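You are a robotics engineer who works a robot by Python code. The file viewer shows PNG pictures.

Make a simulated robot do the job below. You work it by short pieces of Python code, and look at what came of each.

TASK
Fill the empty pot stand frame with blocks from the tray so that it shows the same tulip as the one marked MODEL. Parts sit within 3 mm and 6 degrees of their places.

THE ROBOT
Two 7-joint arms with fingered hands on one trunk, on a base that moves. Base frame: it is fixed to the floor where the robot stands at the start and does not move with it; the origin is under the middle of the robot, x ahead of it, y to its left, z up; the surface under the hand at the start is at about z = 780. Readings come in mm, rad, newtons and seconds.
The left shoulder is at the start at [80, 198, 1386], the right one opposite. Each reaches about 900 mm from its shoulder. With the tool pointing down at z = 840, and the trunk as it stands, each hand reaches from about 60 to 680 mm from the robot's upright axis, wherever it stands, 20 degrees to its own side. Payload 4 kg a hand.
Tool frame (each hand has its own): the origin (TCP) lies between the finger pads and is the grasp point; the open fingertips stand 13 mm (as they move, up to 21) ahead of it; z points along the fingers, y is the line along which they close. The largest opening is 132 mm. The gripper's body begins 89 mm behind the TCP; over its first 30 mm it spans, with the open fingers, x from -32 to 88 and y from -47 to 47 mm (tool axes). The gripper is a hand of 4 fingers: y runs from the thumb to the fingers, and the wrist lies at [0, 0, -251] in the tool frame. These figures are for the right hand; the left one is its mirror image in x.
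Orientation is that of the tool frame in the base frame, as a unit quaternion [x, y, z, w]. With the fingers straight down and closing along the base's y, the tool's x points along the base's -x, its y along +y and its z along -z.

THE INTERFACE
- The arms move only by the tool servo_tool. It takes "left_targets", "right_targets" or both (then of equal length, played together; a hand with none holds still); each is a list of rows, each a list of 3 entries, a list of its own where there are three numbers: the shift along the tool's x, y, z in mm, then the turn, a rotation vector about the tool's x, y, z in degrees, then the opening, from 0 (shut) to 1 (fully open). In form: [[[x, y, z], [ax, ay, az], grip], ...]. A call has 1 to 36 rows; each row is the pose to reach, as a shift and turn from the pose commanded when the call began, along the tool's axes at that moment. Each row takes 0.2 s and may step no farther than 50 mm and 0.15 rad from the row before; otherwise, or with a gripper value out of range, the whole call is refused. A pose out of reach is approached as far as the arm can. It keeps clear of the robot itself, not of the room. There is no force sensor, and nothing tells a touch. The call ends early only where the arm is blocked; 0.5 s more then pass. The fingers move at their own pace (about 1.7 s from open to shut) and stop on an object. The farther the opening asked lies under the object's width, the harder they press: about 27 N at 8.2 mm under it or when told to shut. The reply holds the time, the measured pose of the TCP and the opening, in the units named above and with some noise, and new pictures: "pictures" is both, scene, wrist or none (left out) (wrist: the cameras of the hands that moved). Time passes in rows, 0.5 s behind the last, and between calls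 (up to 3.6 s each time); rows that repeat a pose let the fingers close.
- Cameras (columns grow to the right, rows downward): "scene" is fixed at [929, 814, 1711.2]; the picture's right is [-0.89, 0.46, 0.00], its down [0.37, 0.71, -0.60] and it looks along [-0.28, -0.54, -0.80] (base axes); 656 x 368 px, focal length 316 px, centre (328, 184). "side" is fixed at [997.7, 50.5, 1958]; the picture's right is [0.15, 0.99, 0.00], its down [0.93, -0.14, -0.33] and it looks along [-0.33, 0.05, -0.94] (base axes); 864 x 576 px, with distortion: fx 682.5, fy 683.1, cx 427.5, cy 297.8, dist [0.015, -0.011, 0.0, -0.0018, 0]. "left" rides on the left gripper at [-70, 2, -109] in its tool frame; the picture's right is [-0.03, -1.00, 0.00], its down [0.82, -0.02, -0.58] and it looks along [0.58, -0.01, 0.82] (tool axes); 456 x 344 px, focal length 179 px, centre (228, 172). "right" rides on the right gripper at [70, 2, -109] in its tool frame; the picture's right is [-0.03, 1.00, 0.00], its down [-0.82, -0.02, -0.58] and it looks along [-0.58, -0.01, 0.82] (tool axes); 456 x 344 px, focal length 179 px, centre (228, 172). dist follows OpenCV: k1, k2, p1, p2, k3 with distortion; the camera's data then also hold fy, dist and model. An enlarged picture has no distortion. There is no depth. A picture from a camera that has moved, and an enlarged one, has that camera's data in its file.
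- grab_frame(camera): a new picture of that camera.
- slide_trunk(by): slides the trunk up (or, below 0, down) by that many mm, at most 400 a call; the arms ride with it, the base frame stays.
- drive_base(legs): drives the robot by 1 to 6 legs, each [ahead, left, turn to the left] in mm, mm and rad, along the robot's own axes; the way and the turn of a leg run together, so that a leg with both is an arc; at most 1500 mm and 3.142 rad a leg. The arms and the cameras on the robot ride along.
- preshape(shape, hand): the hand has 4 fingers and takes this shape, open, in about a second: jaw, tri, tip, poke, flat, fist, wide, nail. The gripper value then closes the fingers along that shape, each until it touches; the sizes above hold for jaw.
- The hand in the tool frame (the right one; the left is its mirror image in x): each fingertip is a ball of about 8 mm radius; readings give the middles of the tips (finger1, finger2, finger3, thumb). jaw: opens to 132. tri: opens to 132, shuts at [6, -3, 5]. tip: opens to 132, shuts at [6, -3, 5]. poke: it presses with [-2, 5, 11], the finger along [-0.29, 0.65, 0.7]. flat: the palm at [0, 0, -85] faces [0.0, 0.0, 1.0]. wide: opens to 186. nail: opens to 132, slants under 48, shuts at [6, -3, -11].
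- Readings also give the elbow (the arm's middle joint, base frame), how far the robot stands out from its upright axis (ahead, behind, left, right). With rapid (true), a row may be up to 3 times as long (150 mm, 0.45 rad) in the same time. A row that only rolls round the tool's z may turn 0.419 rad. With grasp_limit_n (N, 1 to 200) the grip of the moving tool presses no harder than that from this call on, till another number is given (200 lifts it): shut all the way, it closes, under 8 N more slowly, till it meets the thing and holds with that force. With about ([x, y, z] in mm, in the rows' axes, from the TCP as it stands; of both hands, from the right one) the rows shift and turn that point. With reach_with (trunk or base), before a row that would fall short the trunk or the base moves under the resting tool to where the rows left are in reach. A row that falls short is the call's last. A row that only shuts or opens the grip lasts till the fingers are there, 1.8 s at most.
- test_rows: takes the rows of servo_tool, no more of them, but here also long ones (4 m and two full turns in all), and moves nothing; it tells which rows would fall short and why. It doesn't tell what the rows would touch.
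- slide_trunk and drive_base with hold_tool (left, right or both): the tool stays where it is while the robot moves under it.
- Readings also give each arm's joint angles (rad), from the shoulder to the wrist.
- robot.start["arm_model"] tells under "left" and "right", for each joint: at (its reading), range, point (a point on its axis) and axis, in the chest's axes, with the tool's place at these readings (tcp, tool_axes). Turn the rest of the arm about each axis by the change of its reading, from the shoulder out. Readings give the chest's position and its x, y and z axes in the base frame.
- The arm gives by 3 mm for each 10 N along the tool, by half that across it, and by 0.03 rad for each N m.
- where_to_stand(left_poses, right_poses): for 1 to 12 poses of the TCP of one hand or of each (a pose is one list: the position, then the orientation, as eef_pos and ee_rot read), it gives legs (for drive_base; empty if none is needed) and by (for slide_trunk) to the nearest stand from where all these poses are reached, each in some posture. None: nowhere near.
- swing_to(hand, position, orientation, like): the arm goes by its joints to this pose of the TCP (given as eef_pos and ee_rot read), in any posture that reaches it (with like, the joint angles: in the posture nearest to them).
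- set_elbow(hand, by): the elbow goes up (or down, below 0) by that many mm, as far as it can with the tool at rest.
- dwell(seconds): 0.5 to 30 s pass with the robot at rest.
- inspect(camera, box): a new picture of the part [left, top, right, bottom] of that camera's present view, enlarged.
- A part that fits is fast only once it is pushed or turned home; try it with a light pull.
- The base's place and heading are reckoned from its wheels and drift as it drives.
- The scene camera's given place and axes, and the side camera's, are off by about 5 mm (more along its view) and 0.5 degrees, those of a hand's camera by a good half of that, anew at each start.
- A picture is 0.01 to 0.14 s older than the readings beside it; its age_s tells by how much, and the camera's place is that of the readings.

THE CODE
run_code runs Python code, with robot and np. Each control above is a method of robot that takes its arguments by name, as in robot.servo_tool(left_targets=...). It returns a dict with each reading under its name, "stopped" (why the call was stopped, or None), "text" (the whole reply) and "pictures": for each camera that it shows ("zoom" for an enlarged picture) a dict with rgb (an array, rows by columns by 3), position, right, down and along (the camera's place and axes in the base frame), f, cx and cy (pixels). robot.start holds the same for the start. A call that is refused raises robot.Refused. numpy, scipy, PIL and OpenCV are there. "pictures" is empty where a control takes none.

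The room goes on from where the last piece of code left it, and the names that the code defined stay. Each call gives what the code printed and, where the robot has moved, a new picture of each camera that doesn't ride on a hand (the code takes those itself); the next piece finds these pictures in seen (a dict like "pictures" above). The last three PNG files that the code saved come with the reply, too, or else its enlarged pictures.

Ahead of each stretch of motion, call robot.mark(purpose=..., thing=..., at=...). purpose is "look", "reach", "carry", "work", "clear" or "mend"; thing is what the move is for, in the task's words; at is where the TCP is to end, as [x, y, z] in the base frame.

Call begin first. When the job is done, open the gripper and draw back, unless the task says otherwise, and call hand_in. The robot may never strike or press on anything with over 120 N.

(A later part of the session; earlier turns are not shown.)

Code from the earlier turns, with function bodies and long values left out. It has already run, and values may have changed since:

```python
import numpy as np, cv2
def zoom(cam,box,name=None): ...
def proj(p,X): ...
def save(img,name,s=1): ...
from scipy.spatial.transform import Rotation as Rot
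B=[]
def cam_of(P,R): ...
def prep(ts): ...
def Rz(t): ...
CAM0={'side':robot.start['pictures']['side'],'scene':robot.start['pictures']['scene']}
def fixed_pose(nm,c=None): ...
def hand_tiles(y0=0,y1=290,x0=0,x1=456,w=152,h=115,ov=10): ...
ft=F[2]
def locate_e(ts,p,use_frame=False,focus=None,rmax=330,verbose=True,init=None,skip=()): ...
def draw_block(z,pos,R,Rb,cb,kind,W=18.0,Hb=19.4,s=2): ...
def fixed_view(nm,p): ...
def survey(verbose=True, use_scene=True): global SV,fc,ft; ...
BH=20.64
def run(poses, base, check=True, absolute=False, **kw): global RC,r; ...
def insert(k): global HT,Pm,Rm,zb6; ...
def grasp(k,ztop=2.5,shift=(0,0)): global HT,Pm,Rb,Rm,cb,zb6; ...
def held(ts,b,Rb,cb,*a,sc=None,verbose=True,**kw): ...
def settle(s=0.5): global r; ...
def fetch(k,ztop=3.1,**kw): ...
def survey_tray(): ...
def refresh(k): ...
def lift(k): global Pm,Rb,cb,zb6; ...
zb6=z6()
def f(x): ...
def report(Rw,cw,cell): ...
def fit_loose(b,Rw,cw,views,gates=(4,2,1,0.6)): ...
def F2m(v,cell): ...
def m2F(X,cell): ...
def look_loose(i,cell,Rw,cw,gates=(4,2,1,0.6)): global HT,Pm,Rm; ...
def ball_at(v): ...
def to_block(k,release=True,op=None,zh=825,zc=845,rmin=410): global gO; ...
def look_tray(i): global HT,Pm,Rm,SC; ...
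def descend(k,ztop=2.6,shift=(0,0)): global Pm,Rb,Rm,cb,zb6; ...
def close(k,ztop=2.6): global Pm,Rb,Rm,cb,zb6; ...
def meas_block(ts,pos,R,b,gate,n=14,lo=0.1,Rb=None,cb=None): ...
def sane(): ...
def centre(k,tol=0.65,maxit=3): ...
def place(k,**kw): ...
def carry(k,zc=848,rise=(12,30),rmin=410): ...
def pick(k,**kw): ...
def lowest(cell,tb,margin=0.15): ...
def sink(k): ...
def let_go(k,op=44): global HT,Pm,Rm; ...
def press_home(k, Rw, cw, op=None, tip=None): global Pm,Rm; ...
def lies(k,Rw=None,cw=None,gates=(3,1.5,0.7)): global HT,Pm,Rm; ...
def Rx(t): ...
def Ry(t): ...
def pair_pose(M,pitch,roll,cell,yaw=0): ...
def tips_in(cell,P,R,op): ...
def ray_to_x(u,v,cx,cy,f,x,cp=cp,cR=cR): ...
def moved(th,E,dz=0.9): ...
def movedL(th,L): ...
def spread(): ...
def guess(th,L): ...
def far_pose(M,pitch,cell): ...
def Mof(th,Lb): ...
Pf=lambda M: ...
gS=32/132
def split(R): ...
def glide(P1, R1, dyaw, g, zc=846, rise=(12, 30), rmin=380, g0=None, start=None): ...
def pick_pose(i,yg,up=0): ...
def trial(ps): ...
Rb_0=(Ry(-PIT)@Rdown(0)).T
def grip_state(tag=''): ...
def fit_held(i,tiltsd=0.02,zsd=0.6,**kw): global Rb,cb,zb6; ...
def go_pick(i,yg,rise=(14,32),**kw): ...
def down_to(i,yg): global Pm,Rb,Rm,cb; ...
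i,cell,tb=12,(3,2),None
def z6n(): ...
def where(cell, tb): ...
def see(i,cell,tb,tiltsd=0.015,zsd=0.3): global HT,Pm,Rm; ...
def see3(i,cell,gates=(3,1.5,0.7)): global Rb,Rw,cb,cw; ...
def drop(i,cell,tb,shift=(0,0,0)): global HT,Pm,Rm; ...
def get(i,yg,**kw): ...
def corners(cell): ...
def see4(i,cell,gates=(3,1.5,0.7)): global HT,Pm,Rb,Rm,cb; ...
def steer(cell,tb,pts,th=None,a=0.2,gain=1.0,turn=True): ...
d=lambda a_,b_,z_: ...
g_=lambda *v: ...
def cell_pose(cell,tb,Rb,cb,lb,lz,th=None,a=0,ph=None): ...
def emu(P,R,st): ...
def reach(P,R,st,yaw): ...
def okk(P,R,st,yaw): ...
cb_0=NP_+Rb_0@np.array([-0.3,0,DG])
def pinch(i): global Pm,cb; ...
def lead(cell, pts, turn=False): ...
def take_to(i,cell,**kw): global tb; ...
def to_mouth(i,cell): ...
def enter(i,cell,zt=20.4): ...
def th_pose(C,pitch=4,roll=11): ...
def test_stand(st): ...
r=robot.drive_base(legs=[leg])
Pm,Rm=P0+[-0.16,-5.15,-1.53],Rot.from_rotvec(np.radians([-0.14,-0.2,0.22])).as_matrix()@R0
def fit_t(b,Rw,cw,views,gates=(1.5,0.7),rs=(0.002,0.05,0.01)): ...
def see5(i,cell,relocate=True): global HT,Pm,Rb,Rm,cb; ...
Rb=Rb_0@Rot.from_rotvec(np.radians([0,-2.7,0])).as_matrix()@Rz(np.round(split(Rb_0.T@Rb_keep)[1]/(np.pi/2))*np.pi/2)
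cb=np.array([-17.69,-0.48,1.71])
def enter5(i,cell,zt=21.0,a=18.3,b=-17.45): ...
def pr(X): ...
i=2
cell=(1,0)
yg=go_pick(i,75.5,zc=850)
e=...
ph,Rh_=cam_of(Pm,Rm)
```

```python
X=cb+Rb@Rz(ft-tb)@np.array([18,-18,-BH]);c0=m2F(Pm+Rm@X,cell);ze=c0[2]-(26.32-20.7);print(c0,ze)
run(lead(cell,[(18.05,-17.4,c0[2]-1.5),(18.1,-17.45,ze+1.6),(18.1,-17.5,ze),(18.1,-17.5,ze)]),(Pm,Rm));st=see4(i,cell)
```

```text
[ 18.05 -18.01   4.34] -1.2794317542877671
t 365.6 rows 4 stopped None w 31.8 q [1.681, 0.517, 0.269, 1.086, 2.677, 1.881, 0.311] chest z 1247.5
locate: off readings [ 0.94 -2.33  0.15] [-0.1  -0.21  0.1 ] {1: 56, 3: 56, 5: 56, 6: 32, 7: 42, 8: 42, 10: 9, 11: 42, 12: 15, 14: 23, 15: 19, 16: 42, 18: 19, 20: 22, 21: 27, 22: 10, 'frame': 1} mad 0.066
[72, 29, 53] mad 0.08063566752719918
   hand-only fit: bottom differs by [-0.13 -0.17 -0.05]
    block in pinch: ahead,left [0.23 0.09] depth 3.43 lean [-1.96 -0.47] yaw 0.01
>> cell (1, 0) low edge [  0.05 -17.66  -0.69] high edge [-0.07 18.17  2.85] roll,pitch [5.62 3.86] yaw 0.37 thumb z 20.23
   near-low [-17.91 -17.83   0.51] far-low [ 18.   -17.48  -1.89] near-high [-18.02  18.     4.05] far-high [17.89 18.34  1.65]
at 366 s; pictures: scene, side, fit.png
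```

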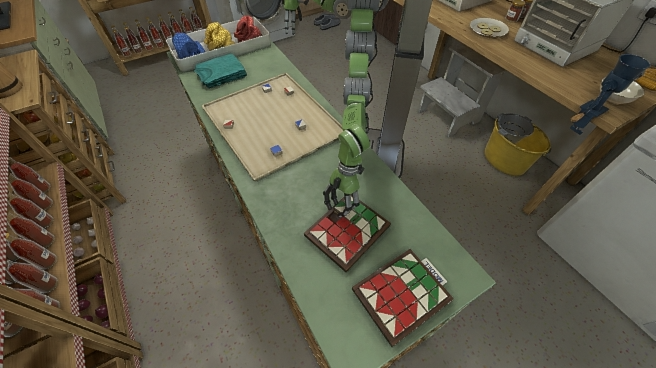

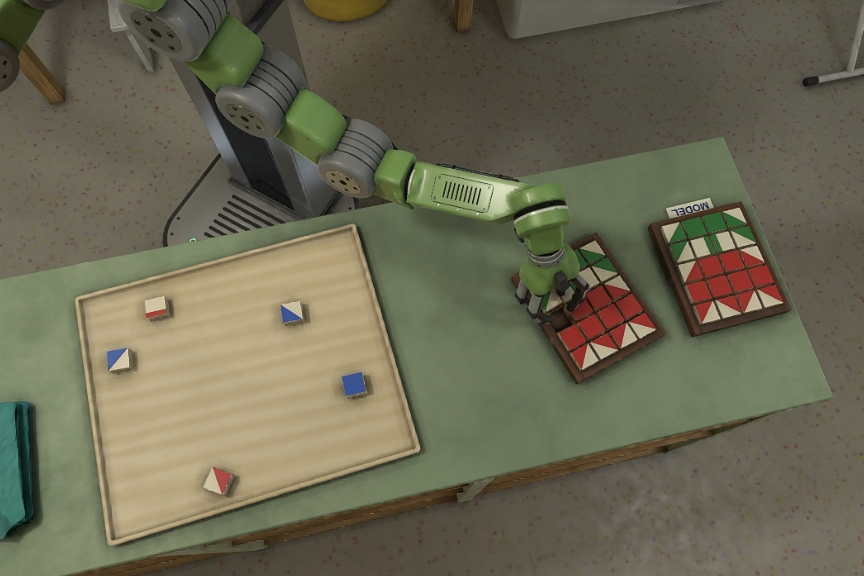

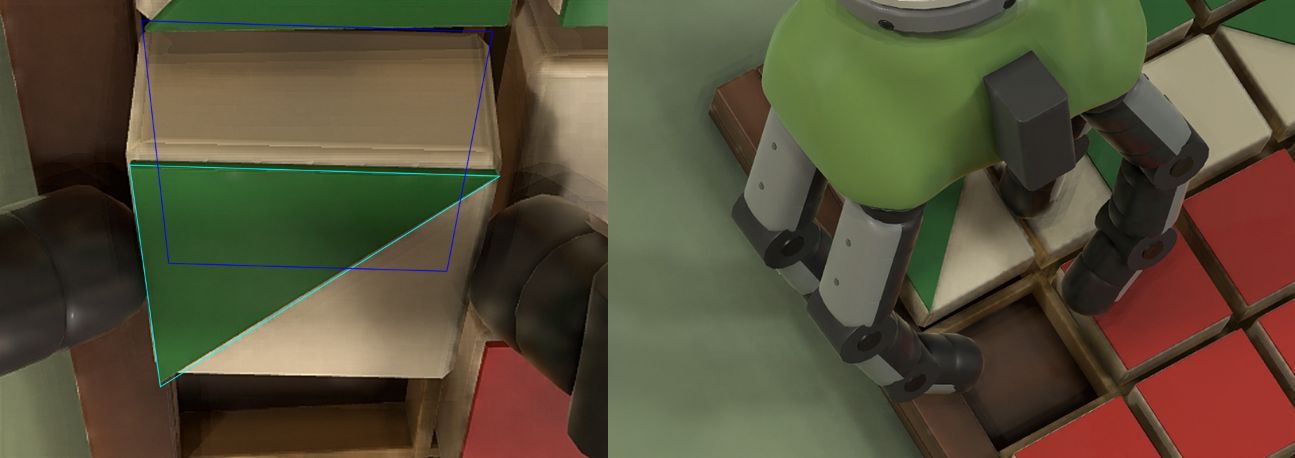

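```python
ok,Rw,cw=drop(i,cell,tb)
```

```text
t 366.8 rows 1 stopped None w 43.6 q [1.681, 0.517, 0.271, 1.086, 2.677, 1.881, 0.311] chest z 1247.5
locate: off readings [ 1.02 -2.26  0.26] [-0.1  -0.23  0.11] {1: 56, 3: 56, 5: 56, 6: 27, 7: 42, 8: 42, 10: 9, 11: 42, 12: 11, 14: 26, 15: 17, 16: 42, 18: 29, 20: 35, 21: 24, 22: 10, 'frame': 0} mad 0.063
[72, 31, 55] mad 0.07684476348815189
turn in frame axes [ 0.13 -0.47  0.14]
top [-18.27 -18.31  10.39]
top [-18.36  17.69  10.48]
top [ 17.73 -18.22  10.69]
top [17.64 17.78 10.77]
bottom [-18.11 -18.27  -9.61]
bottom [-18.2   17.73  -9.52]
bottom [ 17.89 -18.18  -9.31]
bottom [17.8  17.82 -9.23]
tips [array([  0.95, -31.29,  16.08]), array([ 35.25, -32.35,  28.21]), array([36.04, 27.12, 33.42]), array([ 0.32, 28.83, 20.85])]
lies at [-0.32 -0.27  0.08] lean [-0.47 -0.13] True
at 367 s; pictures: scene, side, fit.png, sv.png, cv.png
```

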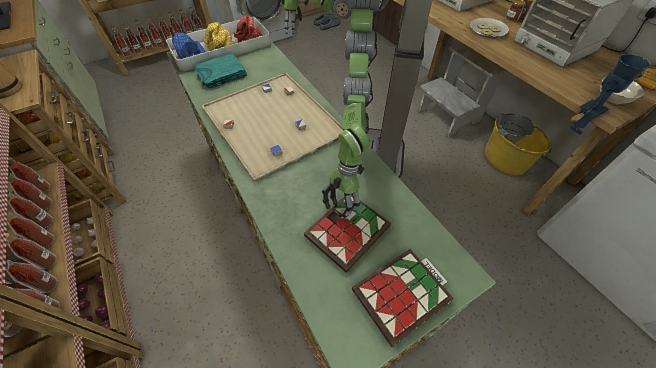

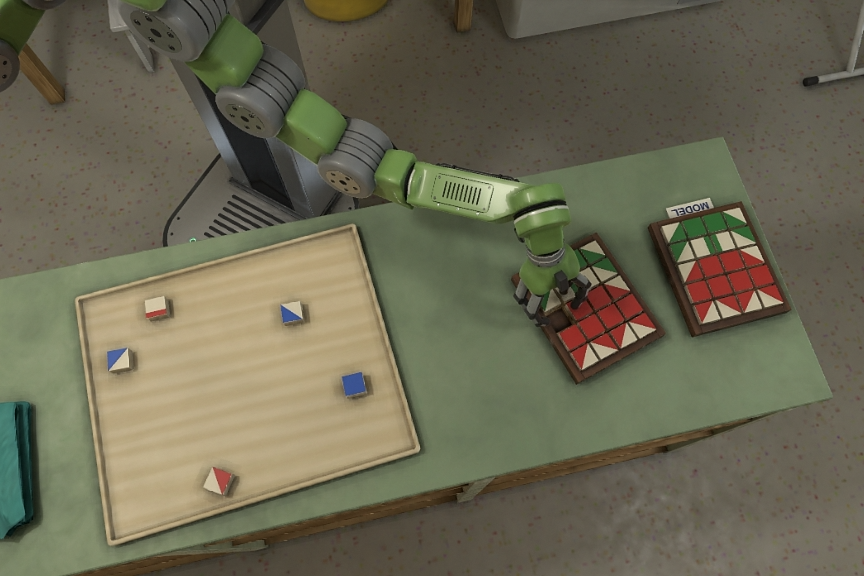

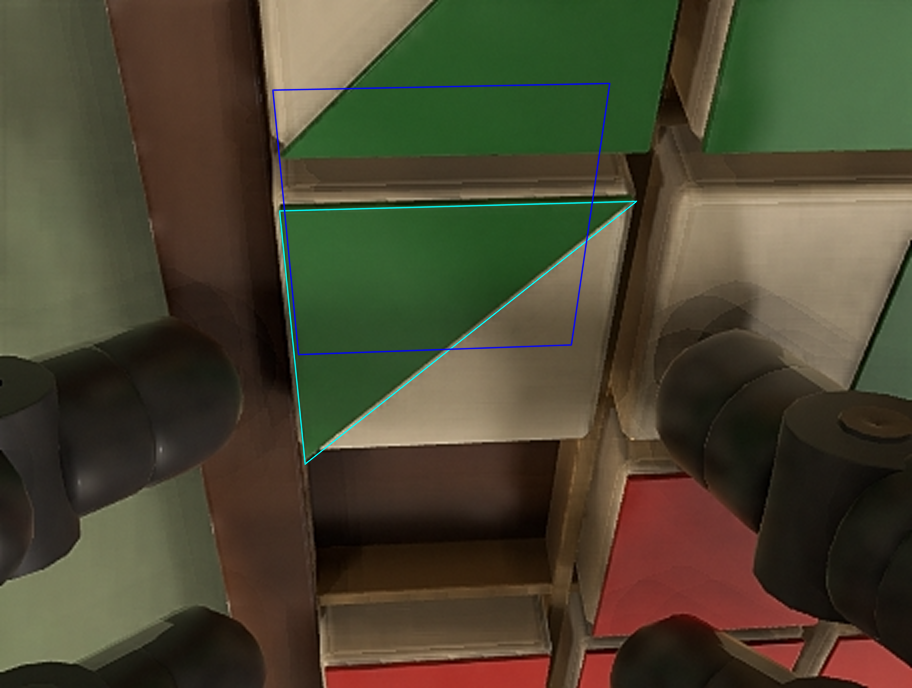

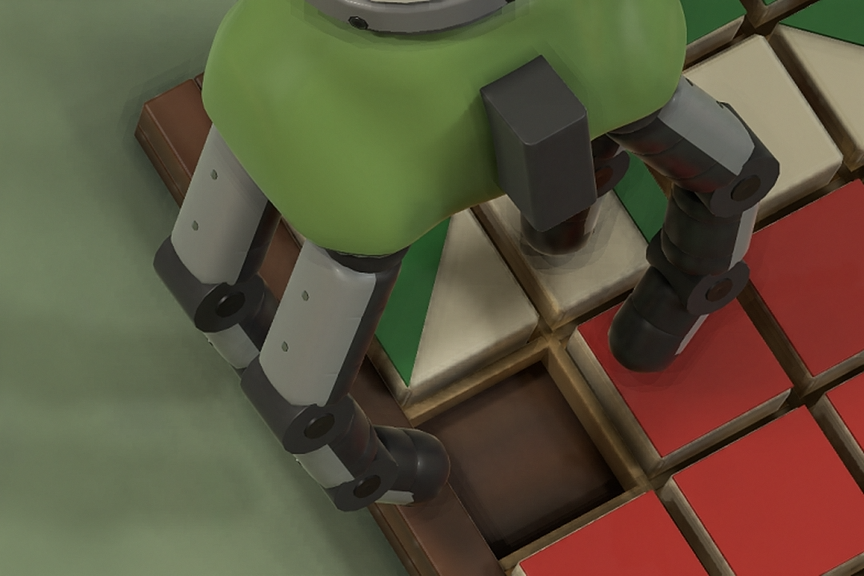

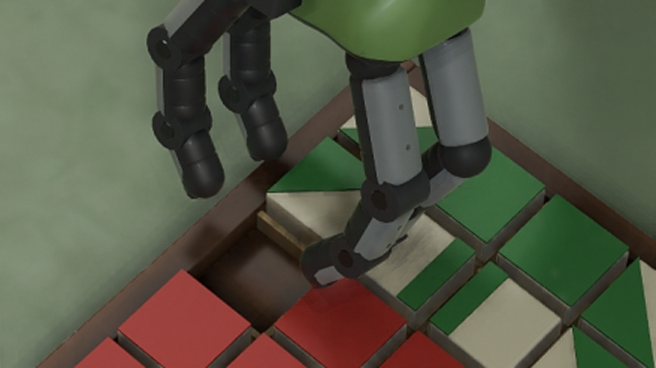

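```python
i=23;cell=(2,0)
yg=go_pick(i,61,zc=850)
save(r['pictures']['left'],'h',2);print(r['left_elbow'])
ph,Rh_=cam_of(Pm,Rm);X=np.r_[B[i]['c'],B[i]['z']];Q=(X-ph)@Rh_;u=Q[:2]/Q[2]*179.1+[228,172];zh=zoom('left',[int(u[0]-70),int(u[1]-53),int(u[0]+70),int(u[1]+53)])
save(draw_block(zh,ph,Rh_,Rz(B[i]['t']),X,B[i]['kind'],Hb=20.3),'fit');survey(False)
```

```text
t 370.8 rows 18 stopped None w 43.4 q [0.326, 0.618, 0.162, 1.061, 1.941, 2.175, 2.119] chest z 1246.5
locate: off readings [-0.06  0.45  0.63] [-0.01 -0.07  0.1 ] {23: 42} mad 0.018
   actual minus commanded turn [0.13 0.05 0.11]
   block 23 in tool [-24.49   1.05  18.44] yaw off -0.06 tool lean [11.59 21.35]
   its own fit differs by [ 0.06 -0.01  0.14] [0.   0.   0.03]
[517.4, -248.0, 1017.9]
frame moved [0. 0.] 0.0 n 7
  placed 2 (1, 0) off [-0.42 -0.14] yaw 0.08 height 0.21 tilt [ 0.69 -0.09] [42, 42]
at 371 s; pictures: scene, side, h.png, fit.png
```

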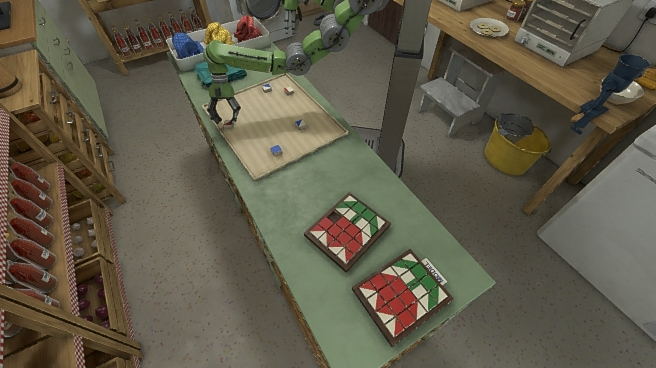

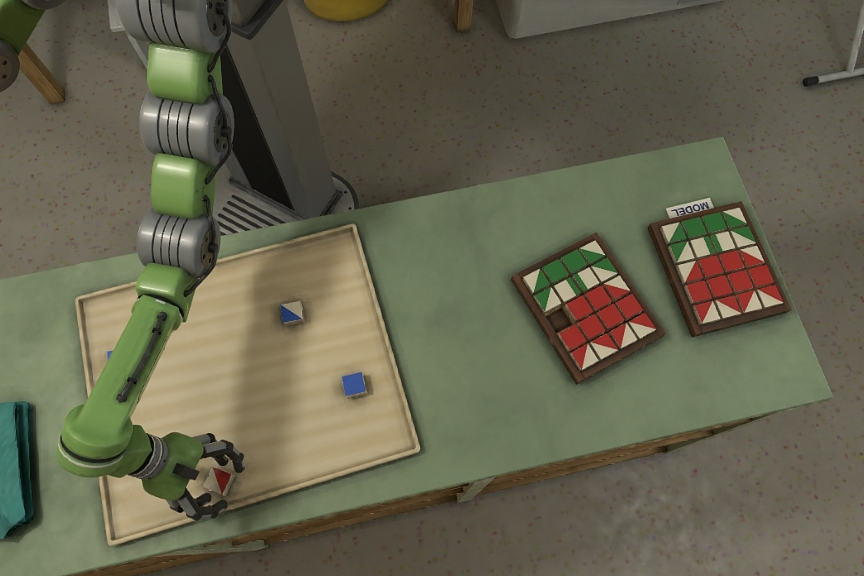

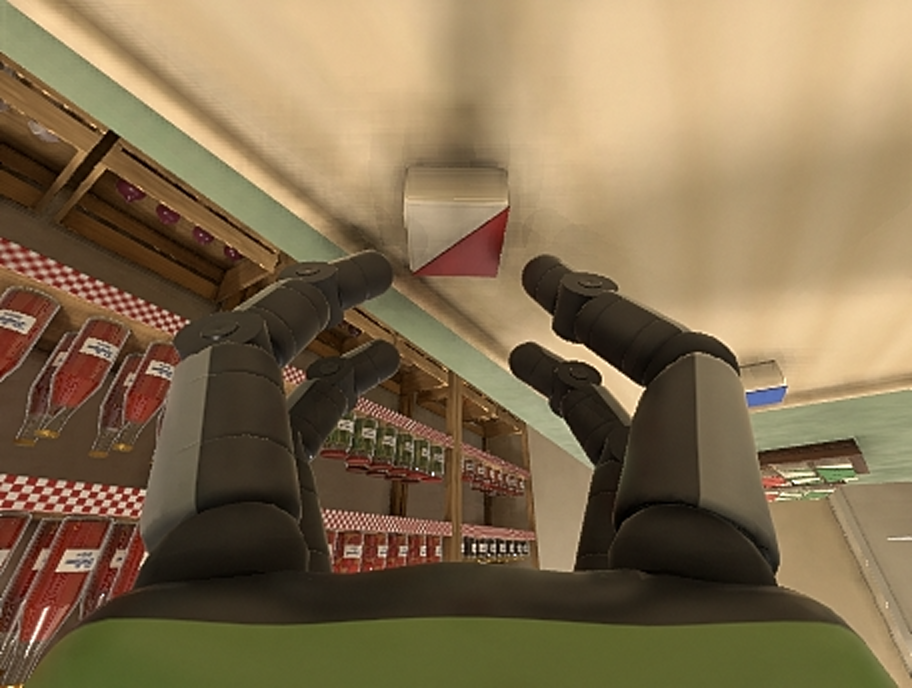

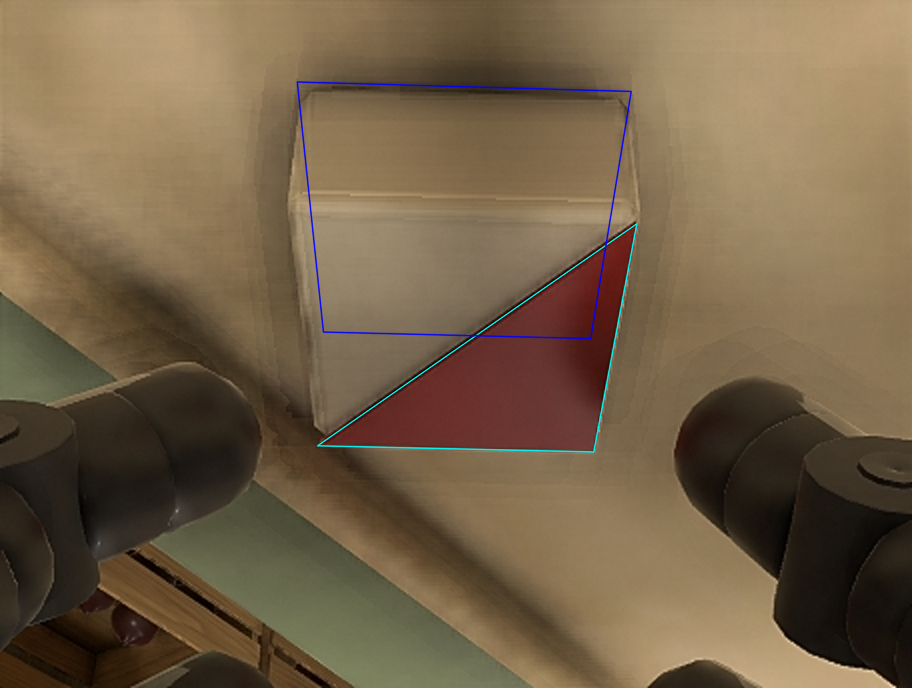

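```python
down_to(i,yg);e=Rb_0.T@(cb-cb_0);save(zb6[0],'pick',1.3);print(e)
if np.abs(e).max()<2.5:
    e,ln=pinch(i)
    ph,Rh_=cam_of(Pm,Rm);save(draw_block(zb6[0],ph,Rh_,Rm@Rb,Pm+Rm@cb,B[i]['kind'],Hb=20.3),'fit')
```

```text
t 371.6 rows 4 stopped None w 43.4 q [0.326, 0.63, 0.124, 1.038, 1.988, 2.101, 2.182] chest z 1246.5
held top [-18.2    0.04   1.17] bottom [-26.95   0.07  19.86] lean [24.28 -0.09] n 68 0 0 mad 0.017 bot/side res [0 0]
    block in pinch: ahead,left [-1.3  -0.04] depth 3.34 lean [0.07 0.09] yaw -0.03
[-1.3  -0.04 -0.16]
t 372.9 rows 2 stopped None w 28.6 q [0.326, 0.628, 0.122, 1.038, 1.99, 2.1, 2.185] chest z 1246.5
[[-17.9, 23.7, 4.9], [17.9, 13.0, 2.4], [17.8, -12.1, 2.5], [-18.5, -24.4, 4.8]]
held top [-15.86   0.06   1.61] bottom [-24.23   0.11  20.48] lean [23.23 -0.14] n 64 16 0 mad 0.039 bot/side res [0.02 0.  ]
    block in pinch: ahead,left [ 1.01 -0.06] depth 3.93 lean [-1.08  0.14] yaw -0.26
at 373 s; pictures: scene, side, pick.png, fit.png
```

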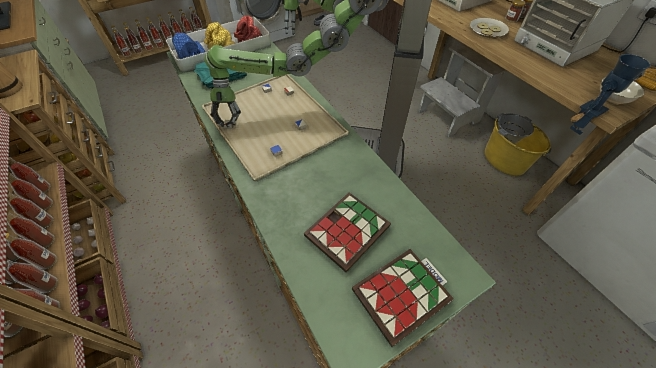

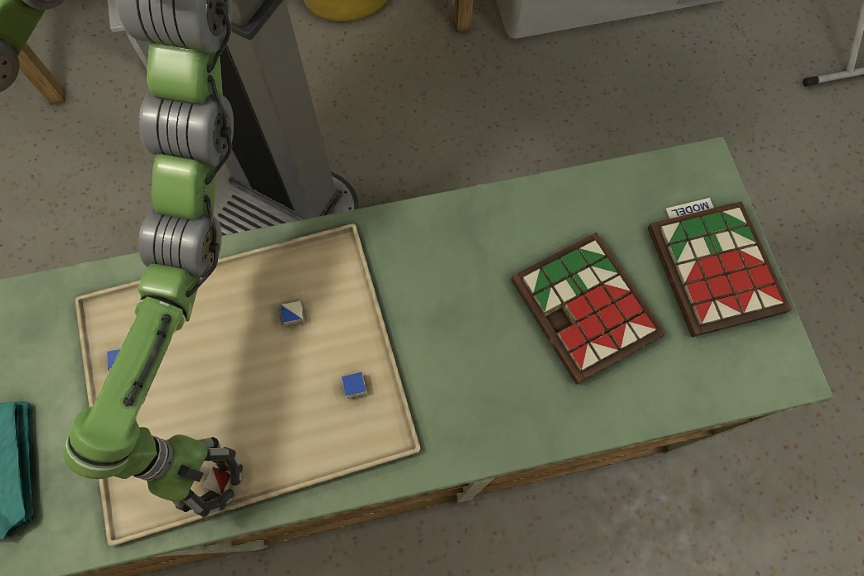

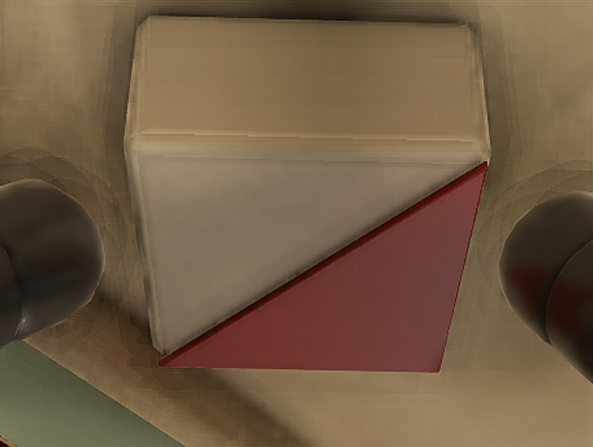

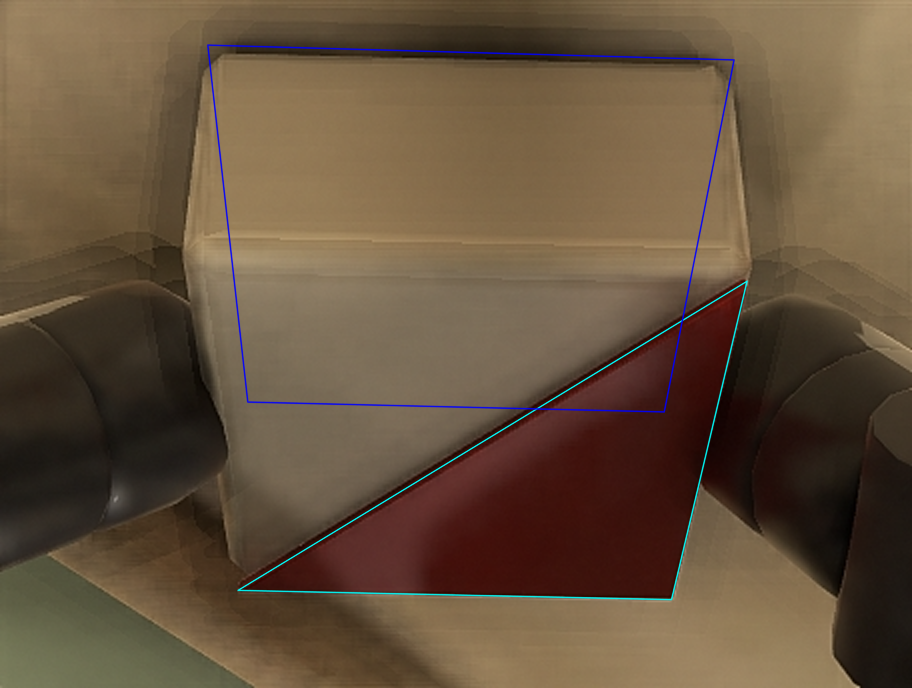

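```python
st=take_to(i,cell)
ph,Rh_=cam_of(Pm,Rm);save(draw_block(zb6[0],ph,Rh_,Rm@Rb,Pm+Rm@cb,B[i]['kind'],Hb=20.3),'fit');save(r['pictures']['left'],'h',2);print(r['left_elbow'])
```

```text
t 376.9 rows 18 stopped None w 30.6 q [1.637, 0.661, 0.223, 0.949, 2.69, 1.817, 0.382] chest z 1247.3
[[-17.7, 25.3, 5.8], [18.4, 23.2, 4.8], [18.9, -22.0, 4.9], [-18.4, -24.4, 6.1]]
locate: off readings [-0.03 -1.39  0.8 ] [-0.25 -0.23 -0.03] {1: 15, 2: 42, 3: 14, 5: 22, 6: 36, 7: 42, 8: 8, 10: 14, 11: 14, 12: 27, 13: 52, 14: 41, 15: 56, 16: 35, 18: 11, 19: 8, 20: 23, 21: 42, 22: 36, 'frame': 1} mad 0.065
   actual minus commanded turn [-0.3  -0.38  0.22]
held top [-15.99   0.2    1.62] bottom [-24.21   0.51  20.55] lean [22.82 -0.86] n 37 16 0 mad 0.085 bot/side res [0. 0.]
    block in pinch: ahead,left [ 0.89 -0.2 ] depth 3.87 lean [-1.53  0.86] yaw 0.1
>> cell (2, 0) low edge [ -0.58 -17.79  15.99] high edge [-1.   18.1  18.76] roll,pitch [4.35 4.32] yaw 0.84 thumb z 36.25
[435.9, 45.5, 1030.8]
at 377 s; pictures: scene, side, fit.png, h.png
```

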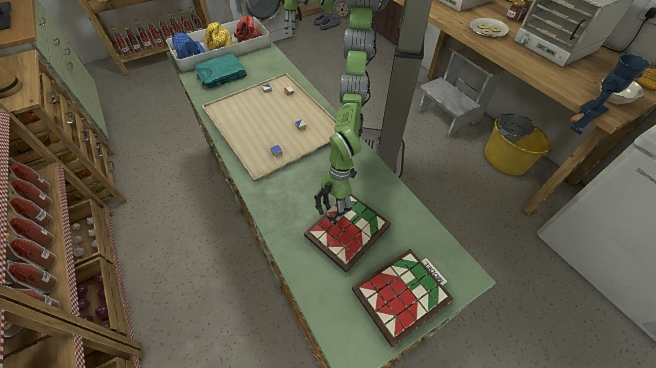

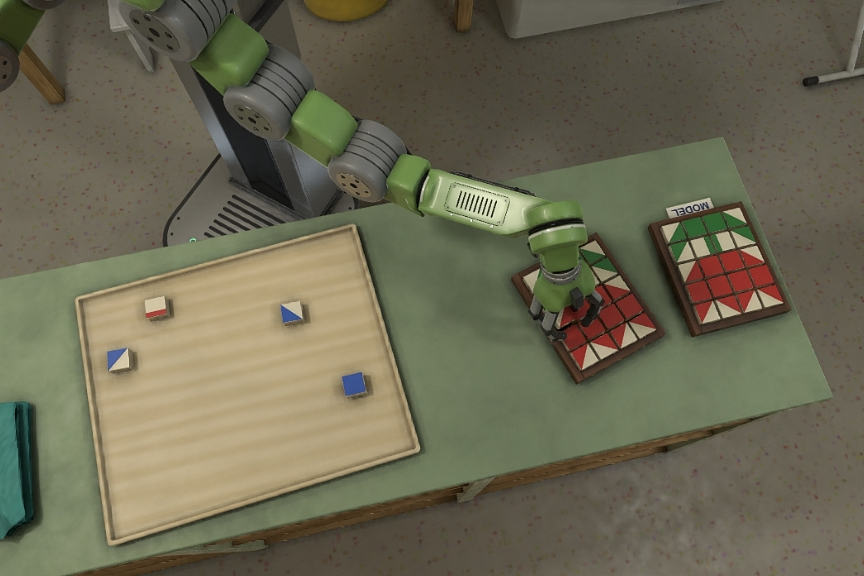

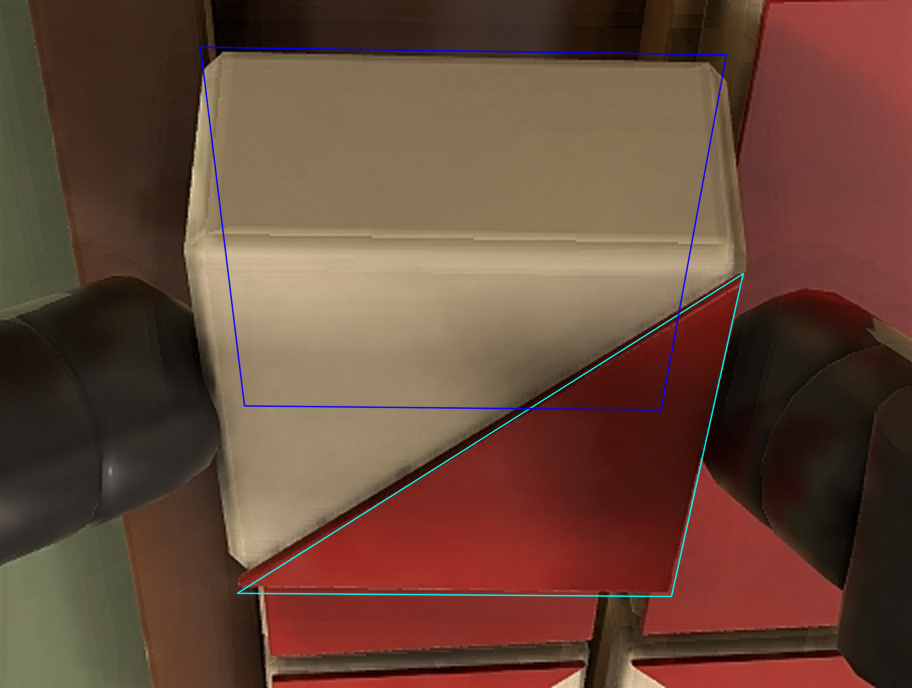

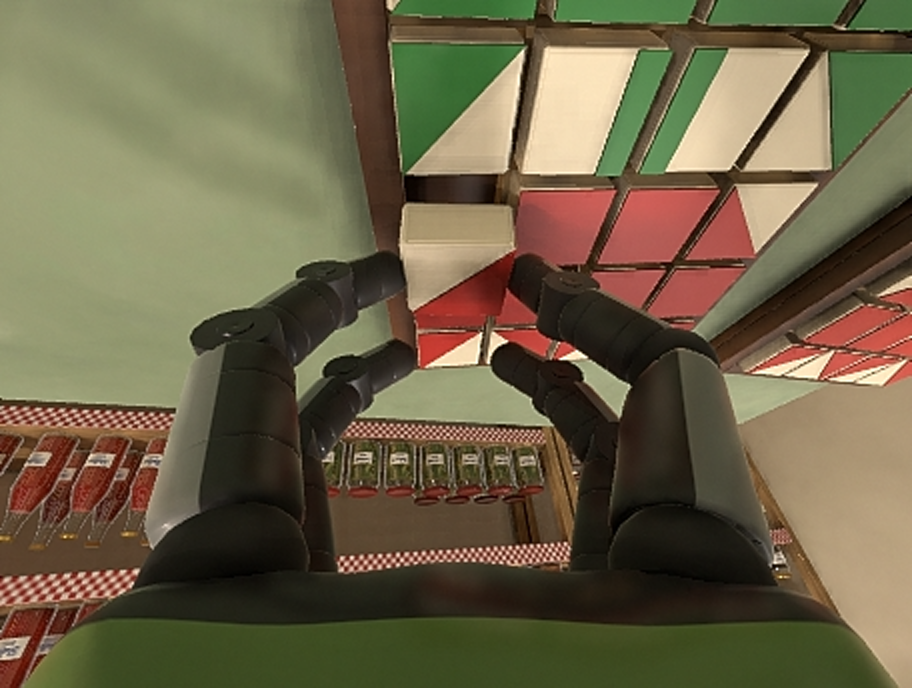

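```python
def setgrip(lx,ly,yw,c):
    global Rb,cb
    k=np.round(split(Rb_0.T@Rb)[1]/(np.pi/2))*np.pi/2
    Rb=Rb_0@Rot.from_rotvec(np.radians([-ly,lx,0])).as_matrix()@Rz(k+np.radians(yw));cb=np.array(c,float);grip_state()
setgrip(-2.0,0.1,-0.25,[-16.1,0.25,2.0])
ph,Rh_=cam_of(Pm,Rm);save(draw_block(zb6[0],ph,Rh_,Rm@Rb,Pm+Rm@cb,B[i]['kind'],Hb=20.3),'prior')
where(cell,tb)
st=see4(i,cell,(1.5,0.7))
```

```text
block in pinch: ahead,left [ 1.02 -0.25] depth 3.43 lean [-2.   0.1] yaw -0.25
>> cell (2, 0) low edge [ -0.46 -17.5   15.31] high edge [-0.62 18.35 18.54] roll,pitch [5.12 3.85] yaw 0.43 thumb z 36.25
locate: off readings [-0.03 -1.39  0.8 ] [-0.25 -0.23 -0.03] {1: 15, 2: 42, 3: 14, 5: 21, 6: 36, 7: 42, 8: 8, 10: 14, 11: 14, 12: 27, 13: 52, 14: 41, 15: 56, 16: 35, 18: 11, 19: 8, 20: 23, 21: 42, 22: 36, 'frame': 1} mad 0.064
[40, 52, 40] mad 0.055281278230489034
   hand-only fit: bottom differs by [ 0.85 -0.27 -0.45]
    block in pinch: ahead,left [ 0.9  -0.34] depth 3.71 lean [0.05 0.66] yaw -0.19
>> cell (2, 0) low edge [ -1.24 -17.85  15.82] high edge [-1.48 18.04 18.7 ] roll,pitch [4.53 5.91] yaw 0.61 thumb z 36.25
   near-low [-19.15 -18.11  17.65] far-low [ 16.66 -17.58  13.99] near-high [-19.38  17.77  20.53] far-high [16.42 18.3  16.86]
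at 377 s; pictures: prior.png, fit.png
```

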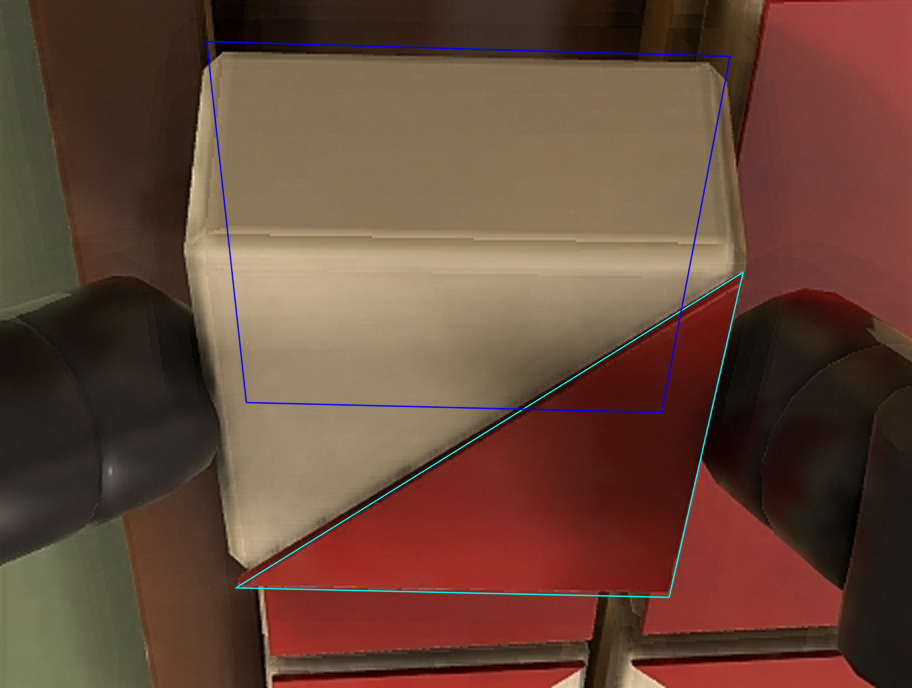

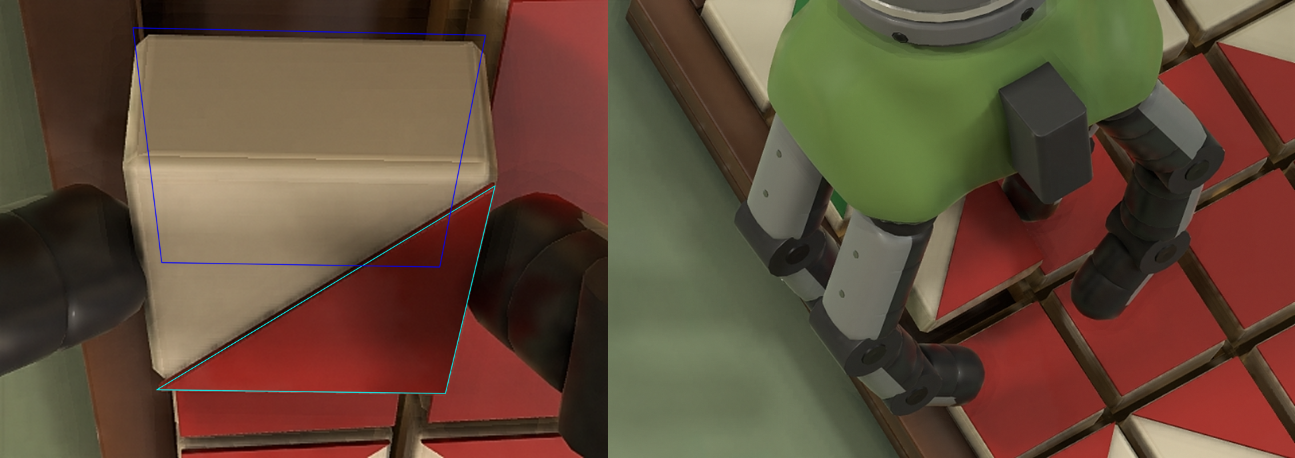

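```python
PITC=np.radians(4.0)
run(lead(cell,[(17.6,-17.6,11),(17.8,-17.6,5.8),(17.9,-17.6,3.4),(17.9,-17.6,3.4)],True),(Pm,Rm));st=see4(i,cell,(1.5,0.7))
```

```text
t 377.8 rows 4 stopped None w 30.6 q [1.642, 0.632, 0.213, 0.974, 2.731, 1.761, 0.393] chest z 1247.3
locate: off readings [ 0.44 -0.89  0.11] [-0.13 -0.25  0.04] {1: 16, 2: 42, 3: 16, 5: 31, 6: 36, 7: 42, 10: 10, 11: 16, 12: 24, 13: 49, 14: 30, 15: 56, 16: 25, 18: 23, 20: 21, 21: 42, 22: 36, 'frame': 1} mad 0.071
[50, 65, 39] mad 0.049280495017835796
   hand-only fit: bottom differs by [ 0.03 -0.6   1.  ]
    block in pinch: ahead,left [ 0.87 -0.31] depth 3.7 lean [0.26 0.55] yaw -0.02
>> cell (2, 0) low edge [ -0.32 -17.88   5.14] high edge [-0.45 17.97  8.35] roll,pitch [5.08 4.34] yaw 0.4 thumb z 25.91
   near-low [-18.27 -18.07   6.49] far-low [ 17.63 -17.7    3.79] near-high [-18.4   17.79   9.7 ] far-high [17.5  18.16  7.  ]
at 378 s; pictures: scene, side, fit.png
```

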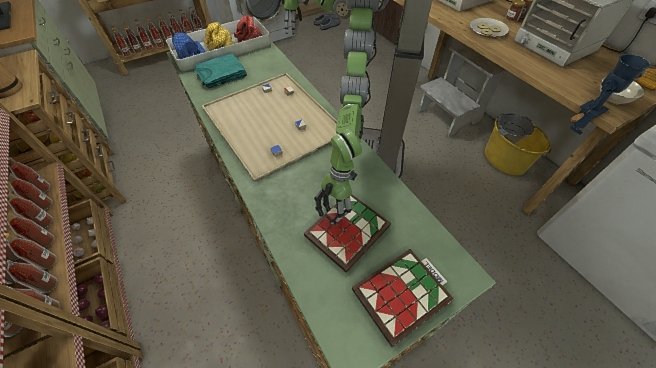

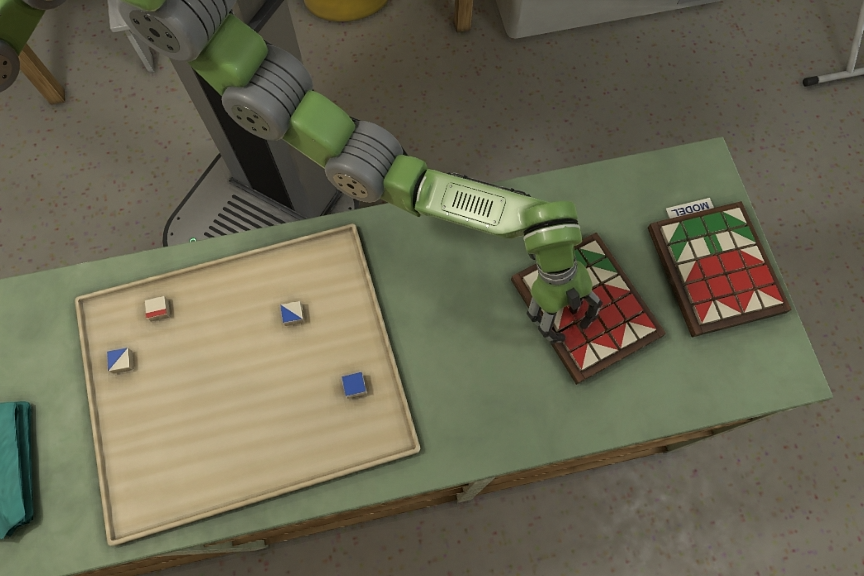

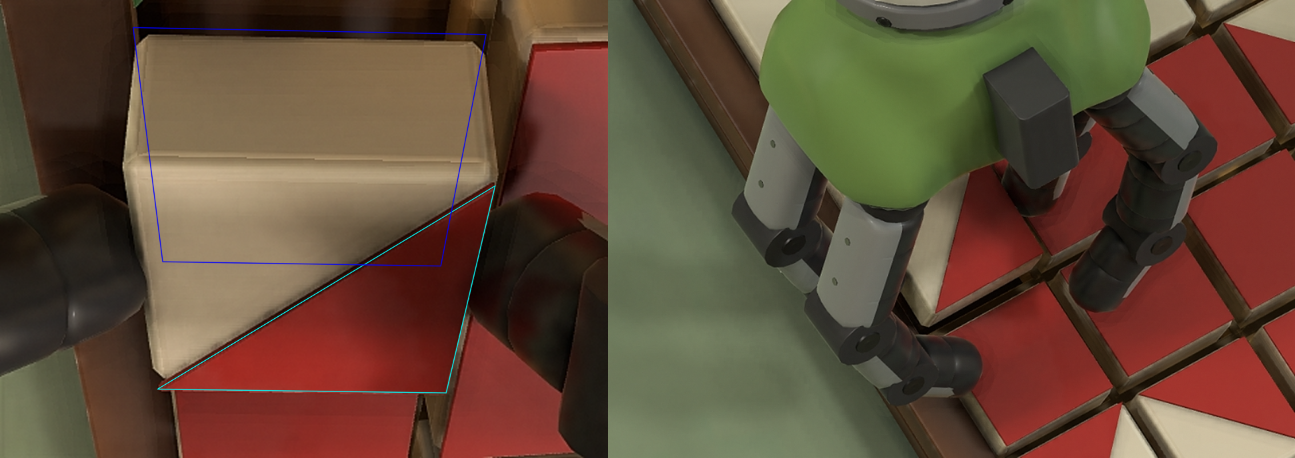

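```python
X=cb+Rb@Rz(ft-tb)@np.array([18,-18,-BH]);c0=m2F(Pm+Rm@X,cell);ze=c0[2]-(25.91-21.0);print(c0,ze)
run(lead(cell,[(17.9,-17.6,c0[2]-1.4),(18.05,-17.6,ze+1.4),(18.1,-17.65,ze),(18.1,-17.65,ze)]),(Pm,Rm));st=see4(i,cell,(1.5,0.7))
```

```text
[ 17.63 -17.7    3.79] -1.11762660499463
t 378.6 rows 4 stopped None w 30.6 q [1.641, 0.635, 0.204, 0.967, 2.738, 1.745, 0.398] chest z 1247.3
locate: off readings [ 0.57 -0.72  0.11] [-0.12 -0.21 -0.03] {1: 16, 2: 42, 3: 16, 5: 37, 6: 36, 7: 42, 10: 9, 11: 16, 12: 23, 13: 44, 14: 31, 15: 56, 16: 20, 18: 24, 20: 15, 21: 42, 22: 36, 'frame': 1} mad 0.072
[48, 65, 39] mad 0.04117641561305993
   hand-only fit: bottom differs by [ 1.37  0.33 -0.64]
    block in pinch: ahead,left [ 0.81 -0.2 ] depth 3.69 lean [1.4  1.14] yaw -0.04
>> cell (2, 0) low edge [ -0.12 -18.61   1.01] high edge [-0.27 17.28  3.83] roll,pitch [4.46 5.48] yaw 0.47 thumb z 21.56
   near-low [-18.03 -18.82   2.71] far-low [ 17.8 -18.4  -0.7] near-high [-18.19  17.06   5.54] far-high [17.64 17.49  2.13]
at 379 s; pictures: scene, side, fit.png
```

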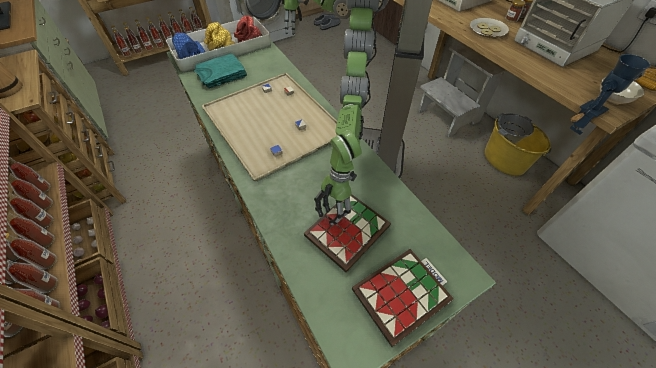

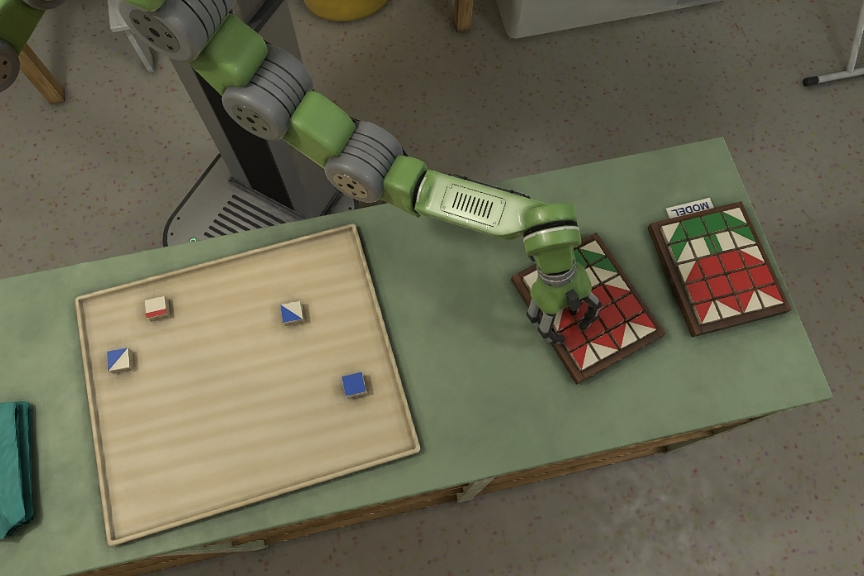

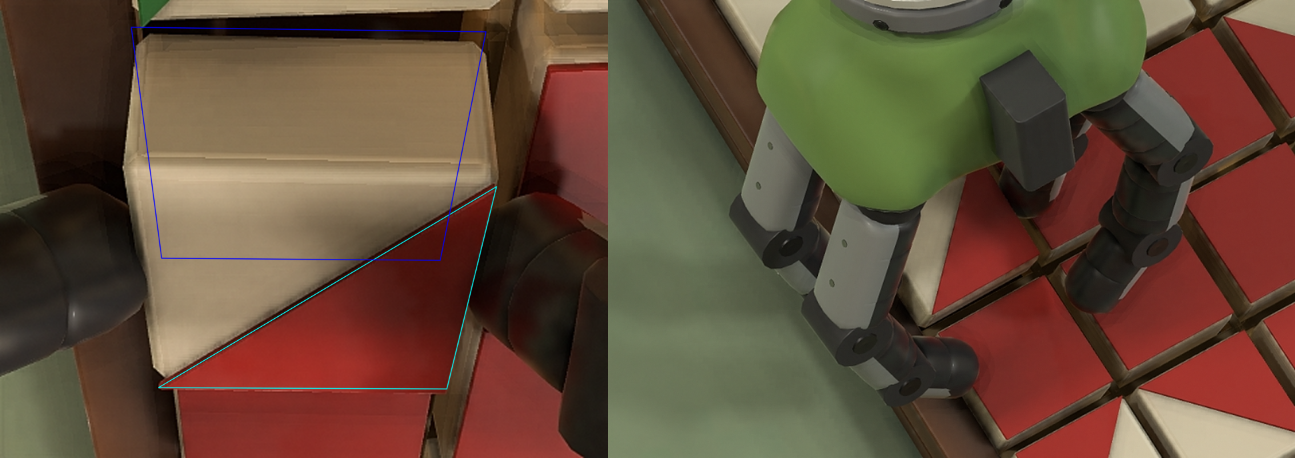

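```python
setgrip(0.1,0.45,-0.1,cb_0+Rb_0@np.array([0.87,-0.31,0.2]))
where(cell,tb);corners(cell)
zh=z6n();ph,Rh_=cam_of(Pm,Rm);save(draw_block(zh[0],ph,Rh_,Rm@Rb,Pm+Rm@cb,B[i]['kind'],Hb=20.3),'prior')
vs=[]
X=Pm+Rm@cb
for nm,w,h in (('side',108,72),('scene',72,41)):
    u=proj(fixed_view(nm,CAM0[nm]),X);vs.append((prep([zoom(nm,[int(u[0]-w/2),int(u[1]-h/2),int(u[0]+w/2),int(u[1]+h/2)])]),*fixed_pose(nm)))
Rw,cw=fit_t(B[i],Rm@Rb,X,vs,rs=(0.002,0.002,0.002));print(Rz(-ft)@(cw-X))
save(vs[1][0][0],'cv')
```

```text
block in pinch: ahead,left [ 0.87 -0.31] depth 3.7 lean [0.1  0.45] yaw -0.1
>> cell (2, 0) low edge [  0.37 -18.45   0.77] high edge [ 0.29 17.4   4.02] roll,pitch [5.16 4.19] yaw 0.31 thumb z 21.56
   near-low [-17.58 -18.61   2.08] far-low [ 18.32 -18.29  -0.53] near-high [-17.66  17.25   5.33] far-high [18.25 17.56  2.72]
[65, 39] mad 0.05318446459836921
[-0.03  0.09 -0.04]
at 379 s; pictures: prior.png, cv.png
```

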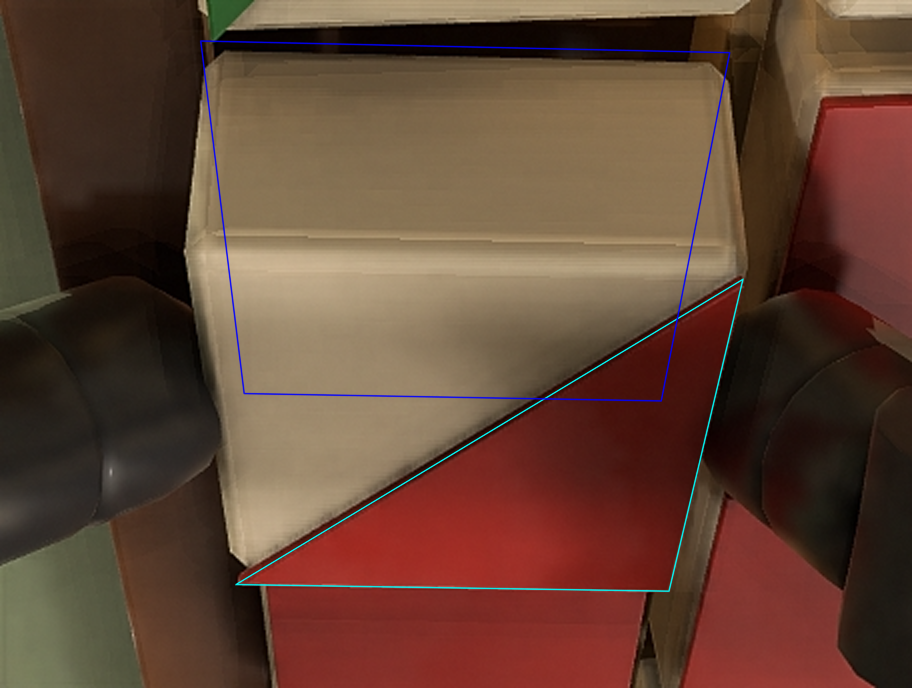

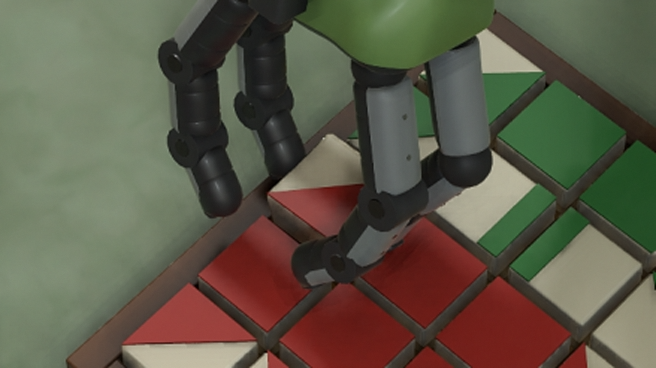

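```python
G=Pm+Rz(ft)@np.array([-0.2,0.45,-0.75]);run([(G,Rm,gS)]*2,(Pm,Rm))
HT=hand_tiles(0,230);Pm,Rm=locate_e(HT,r['pictures']['left'],True,rmax=260);where(cell,tb);corners(cell)
zh=z6n();ph,Rh_=cam_of(Pm,Rm);save(draw_block(zh[0],ph,Rh_,Rm@Rb,Pm+Rm@cb,B[i]['kind'],Hb=20.3),'prior')
vs=[];X=Pm+Rm@cb
for nm,w,h in (('side',108,72),('scene',72,41)):
    u=proj(fixed_view(nm,CAM0[nm]),X);vs.append((prep([zoom(nm,[int(u[0]-w/2),int(u[1]-h/2),int(u[0]+w/2),int(u[1]+h/2)])]),*fixed_pose(nm)))
Rw,cw=fit_t(B[i],Rm@Rb,X,vs,rs=(0.002,0.002,0.002));print(Rz(-ft)@(cw-X))
```

```text
t 379.1 rows 2 stopped None w 30.6 q [1.641, 0.637, 0.202, 0.963, 2.738, 1.742, 0.4] chest z 1247.3
locate: off readings [ 0.4  -0.87 -0.04] [-0.06 -0.24 -0.05] {1: 16, 2: 42, 3: 16, 5: 37, 6: 36, 7: 42, 10: 11, 11: 16, 12: 23, 13: 44, 14: 31, 15: 56, 16: 20, 18: 23, 20: 13, 21: 42, 22: 36, 'frame': 1} mad 0.078
>> cell (2, 0) low edge [  0.13 -18.06   0.44] high edge [ 0.05 17.79  3.76] roll,pitch [5.27 4.18] yaw 0.32 thumb z 21.3
   near-low [-17.82 -18.22   1.74] far-low [ 18.08 -17.9   -0.86] near-high [-17.9   17.63   5.06] far-high [18.   17.95  2.46]
[65, 39] mad 0.04740795041782392
[-0.17 -0.1   0.03]
at 379 s; pictures: scene, side, prior.png
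```

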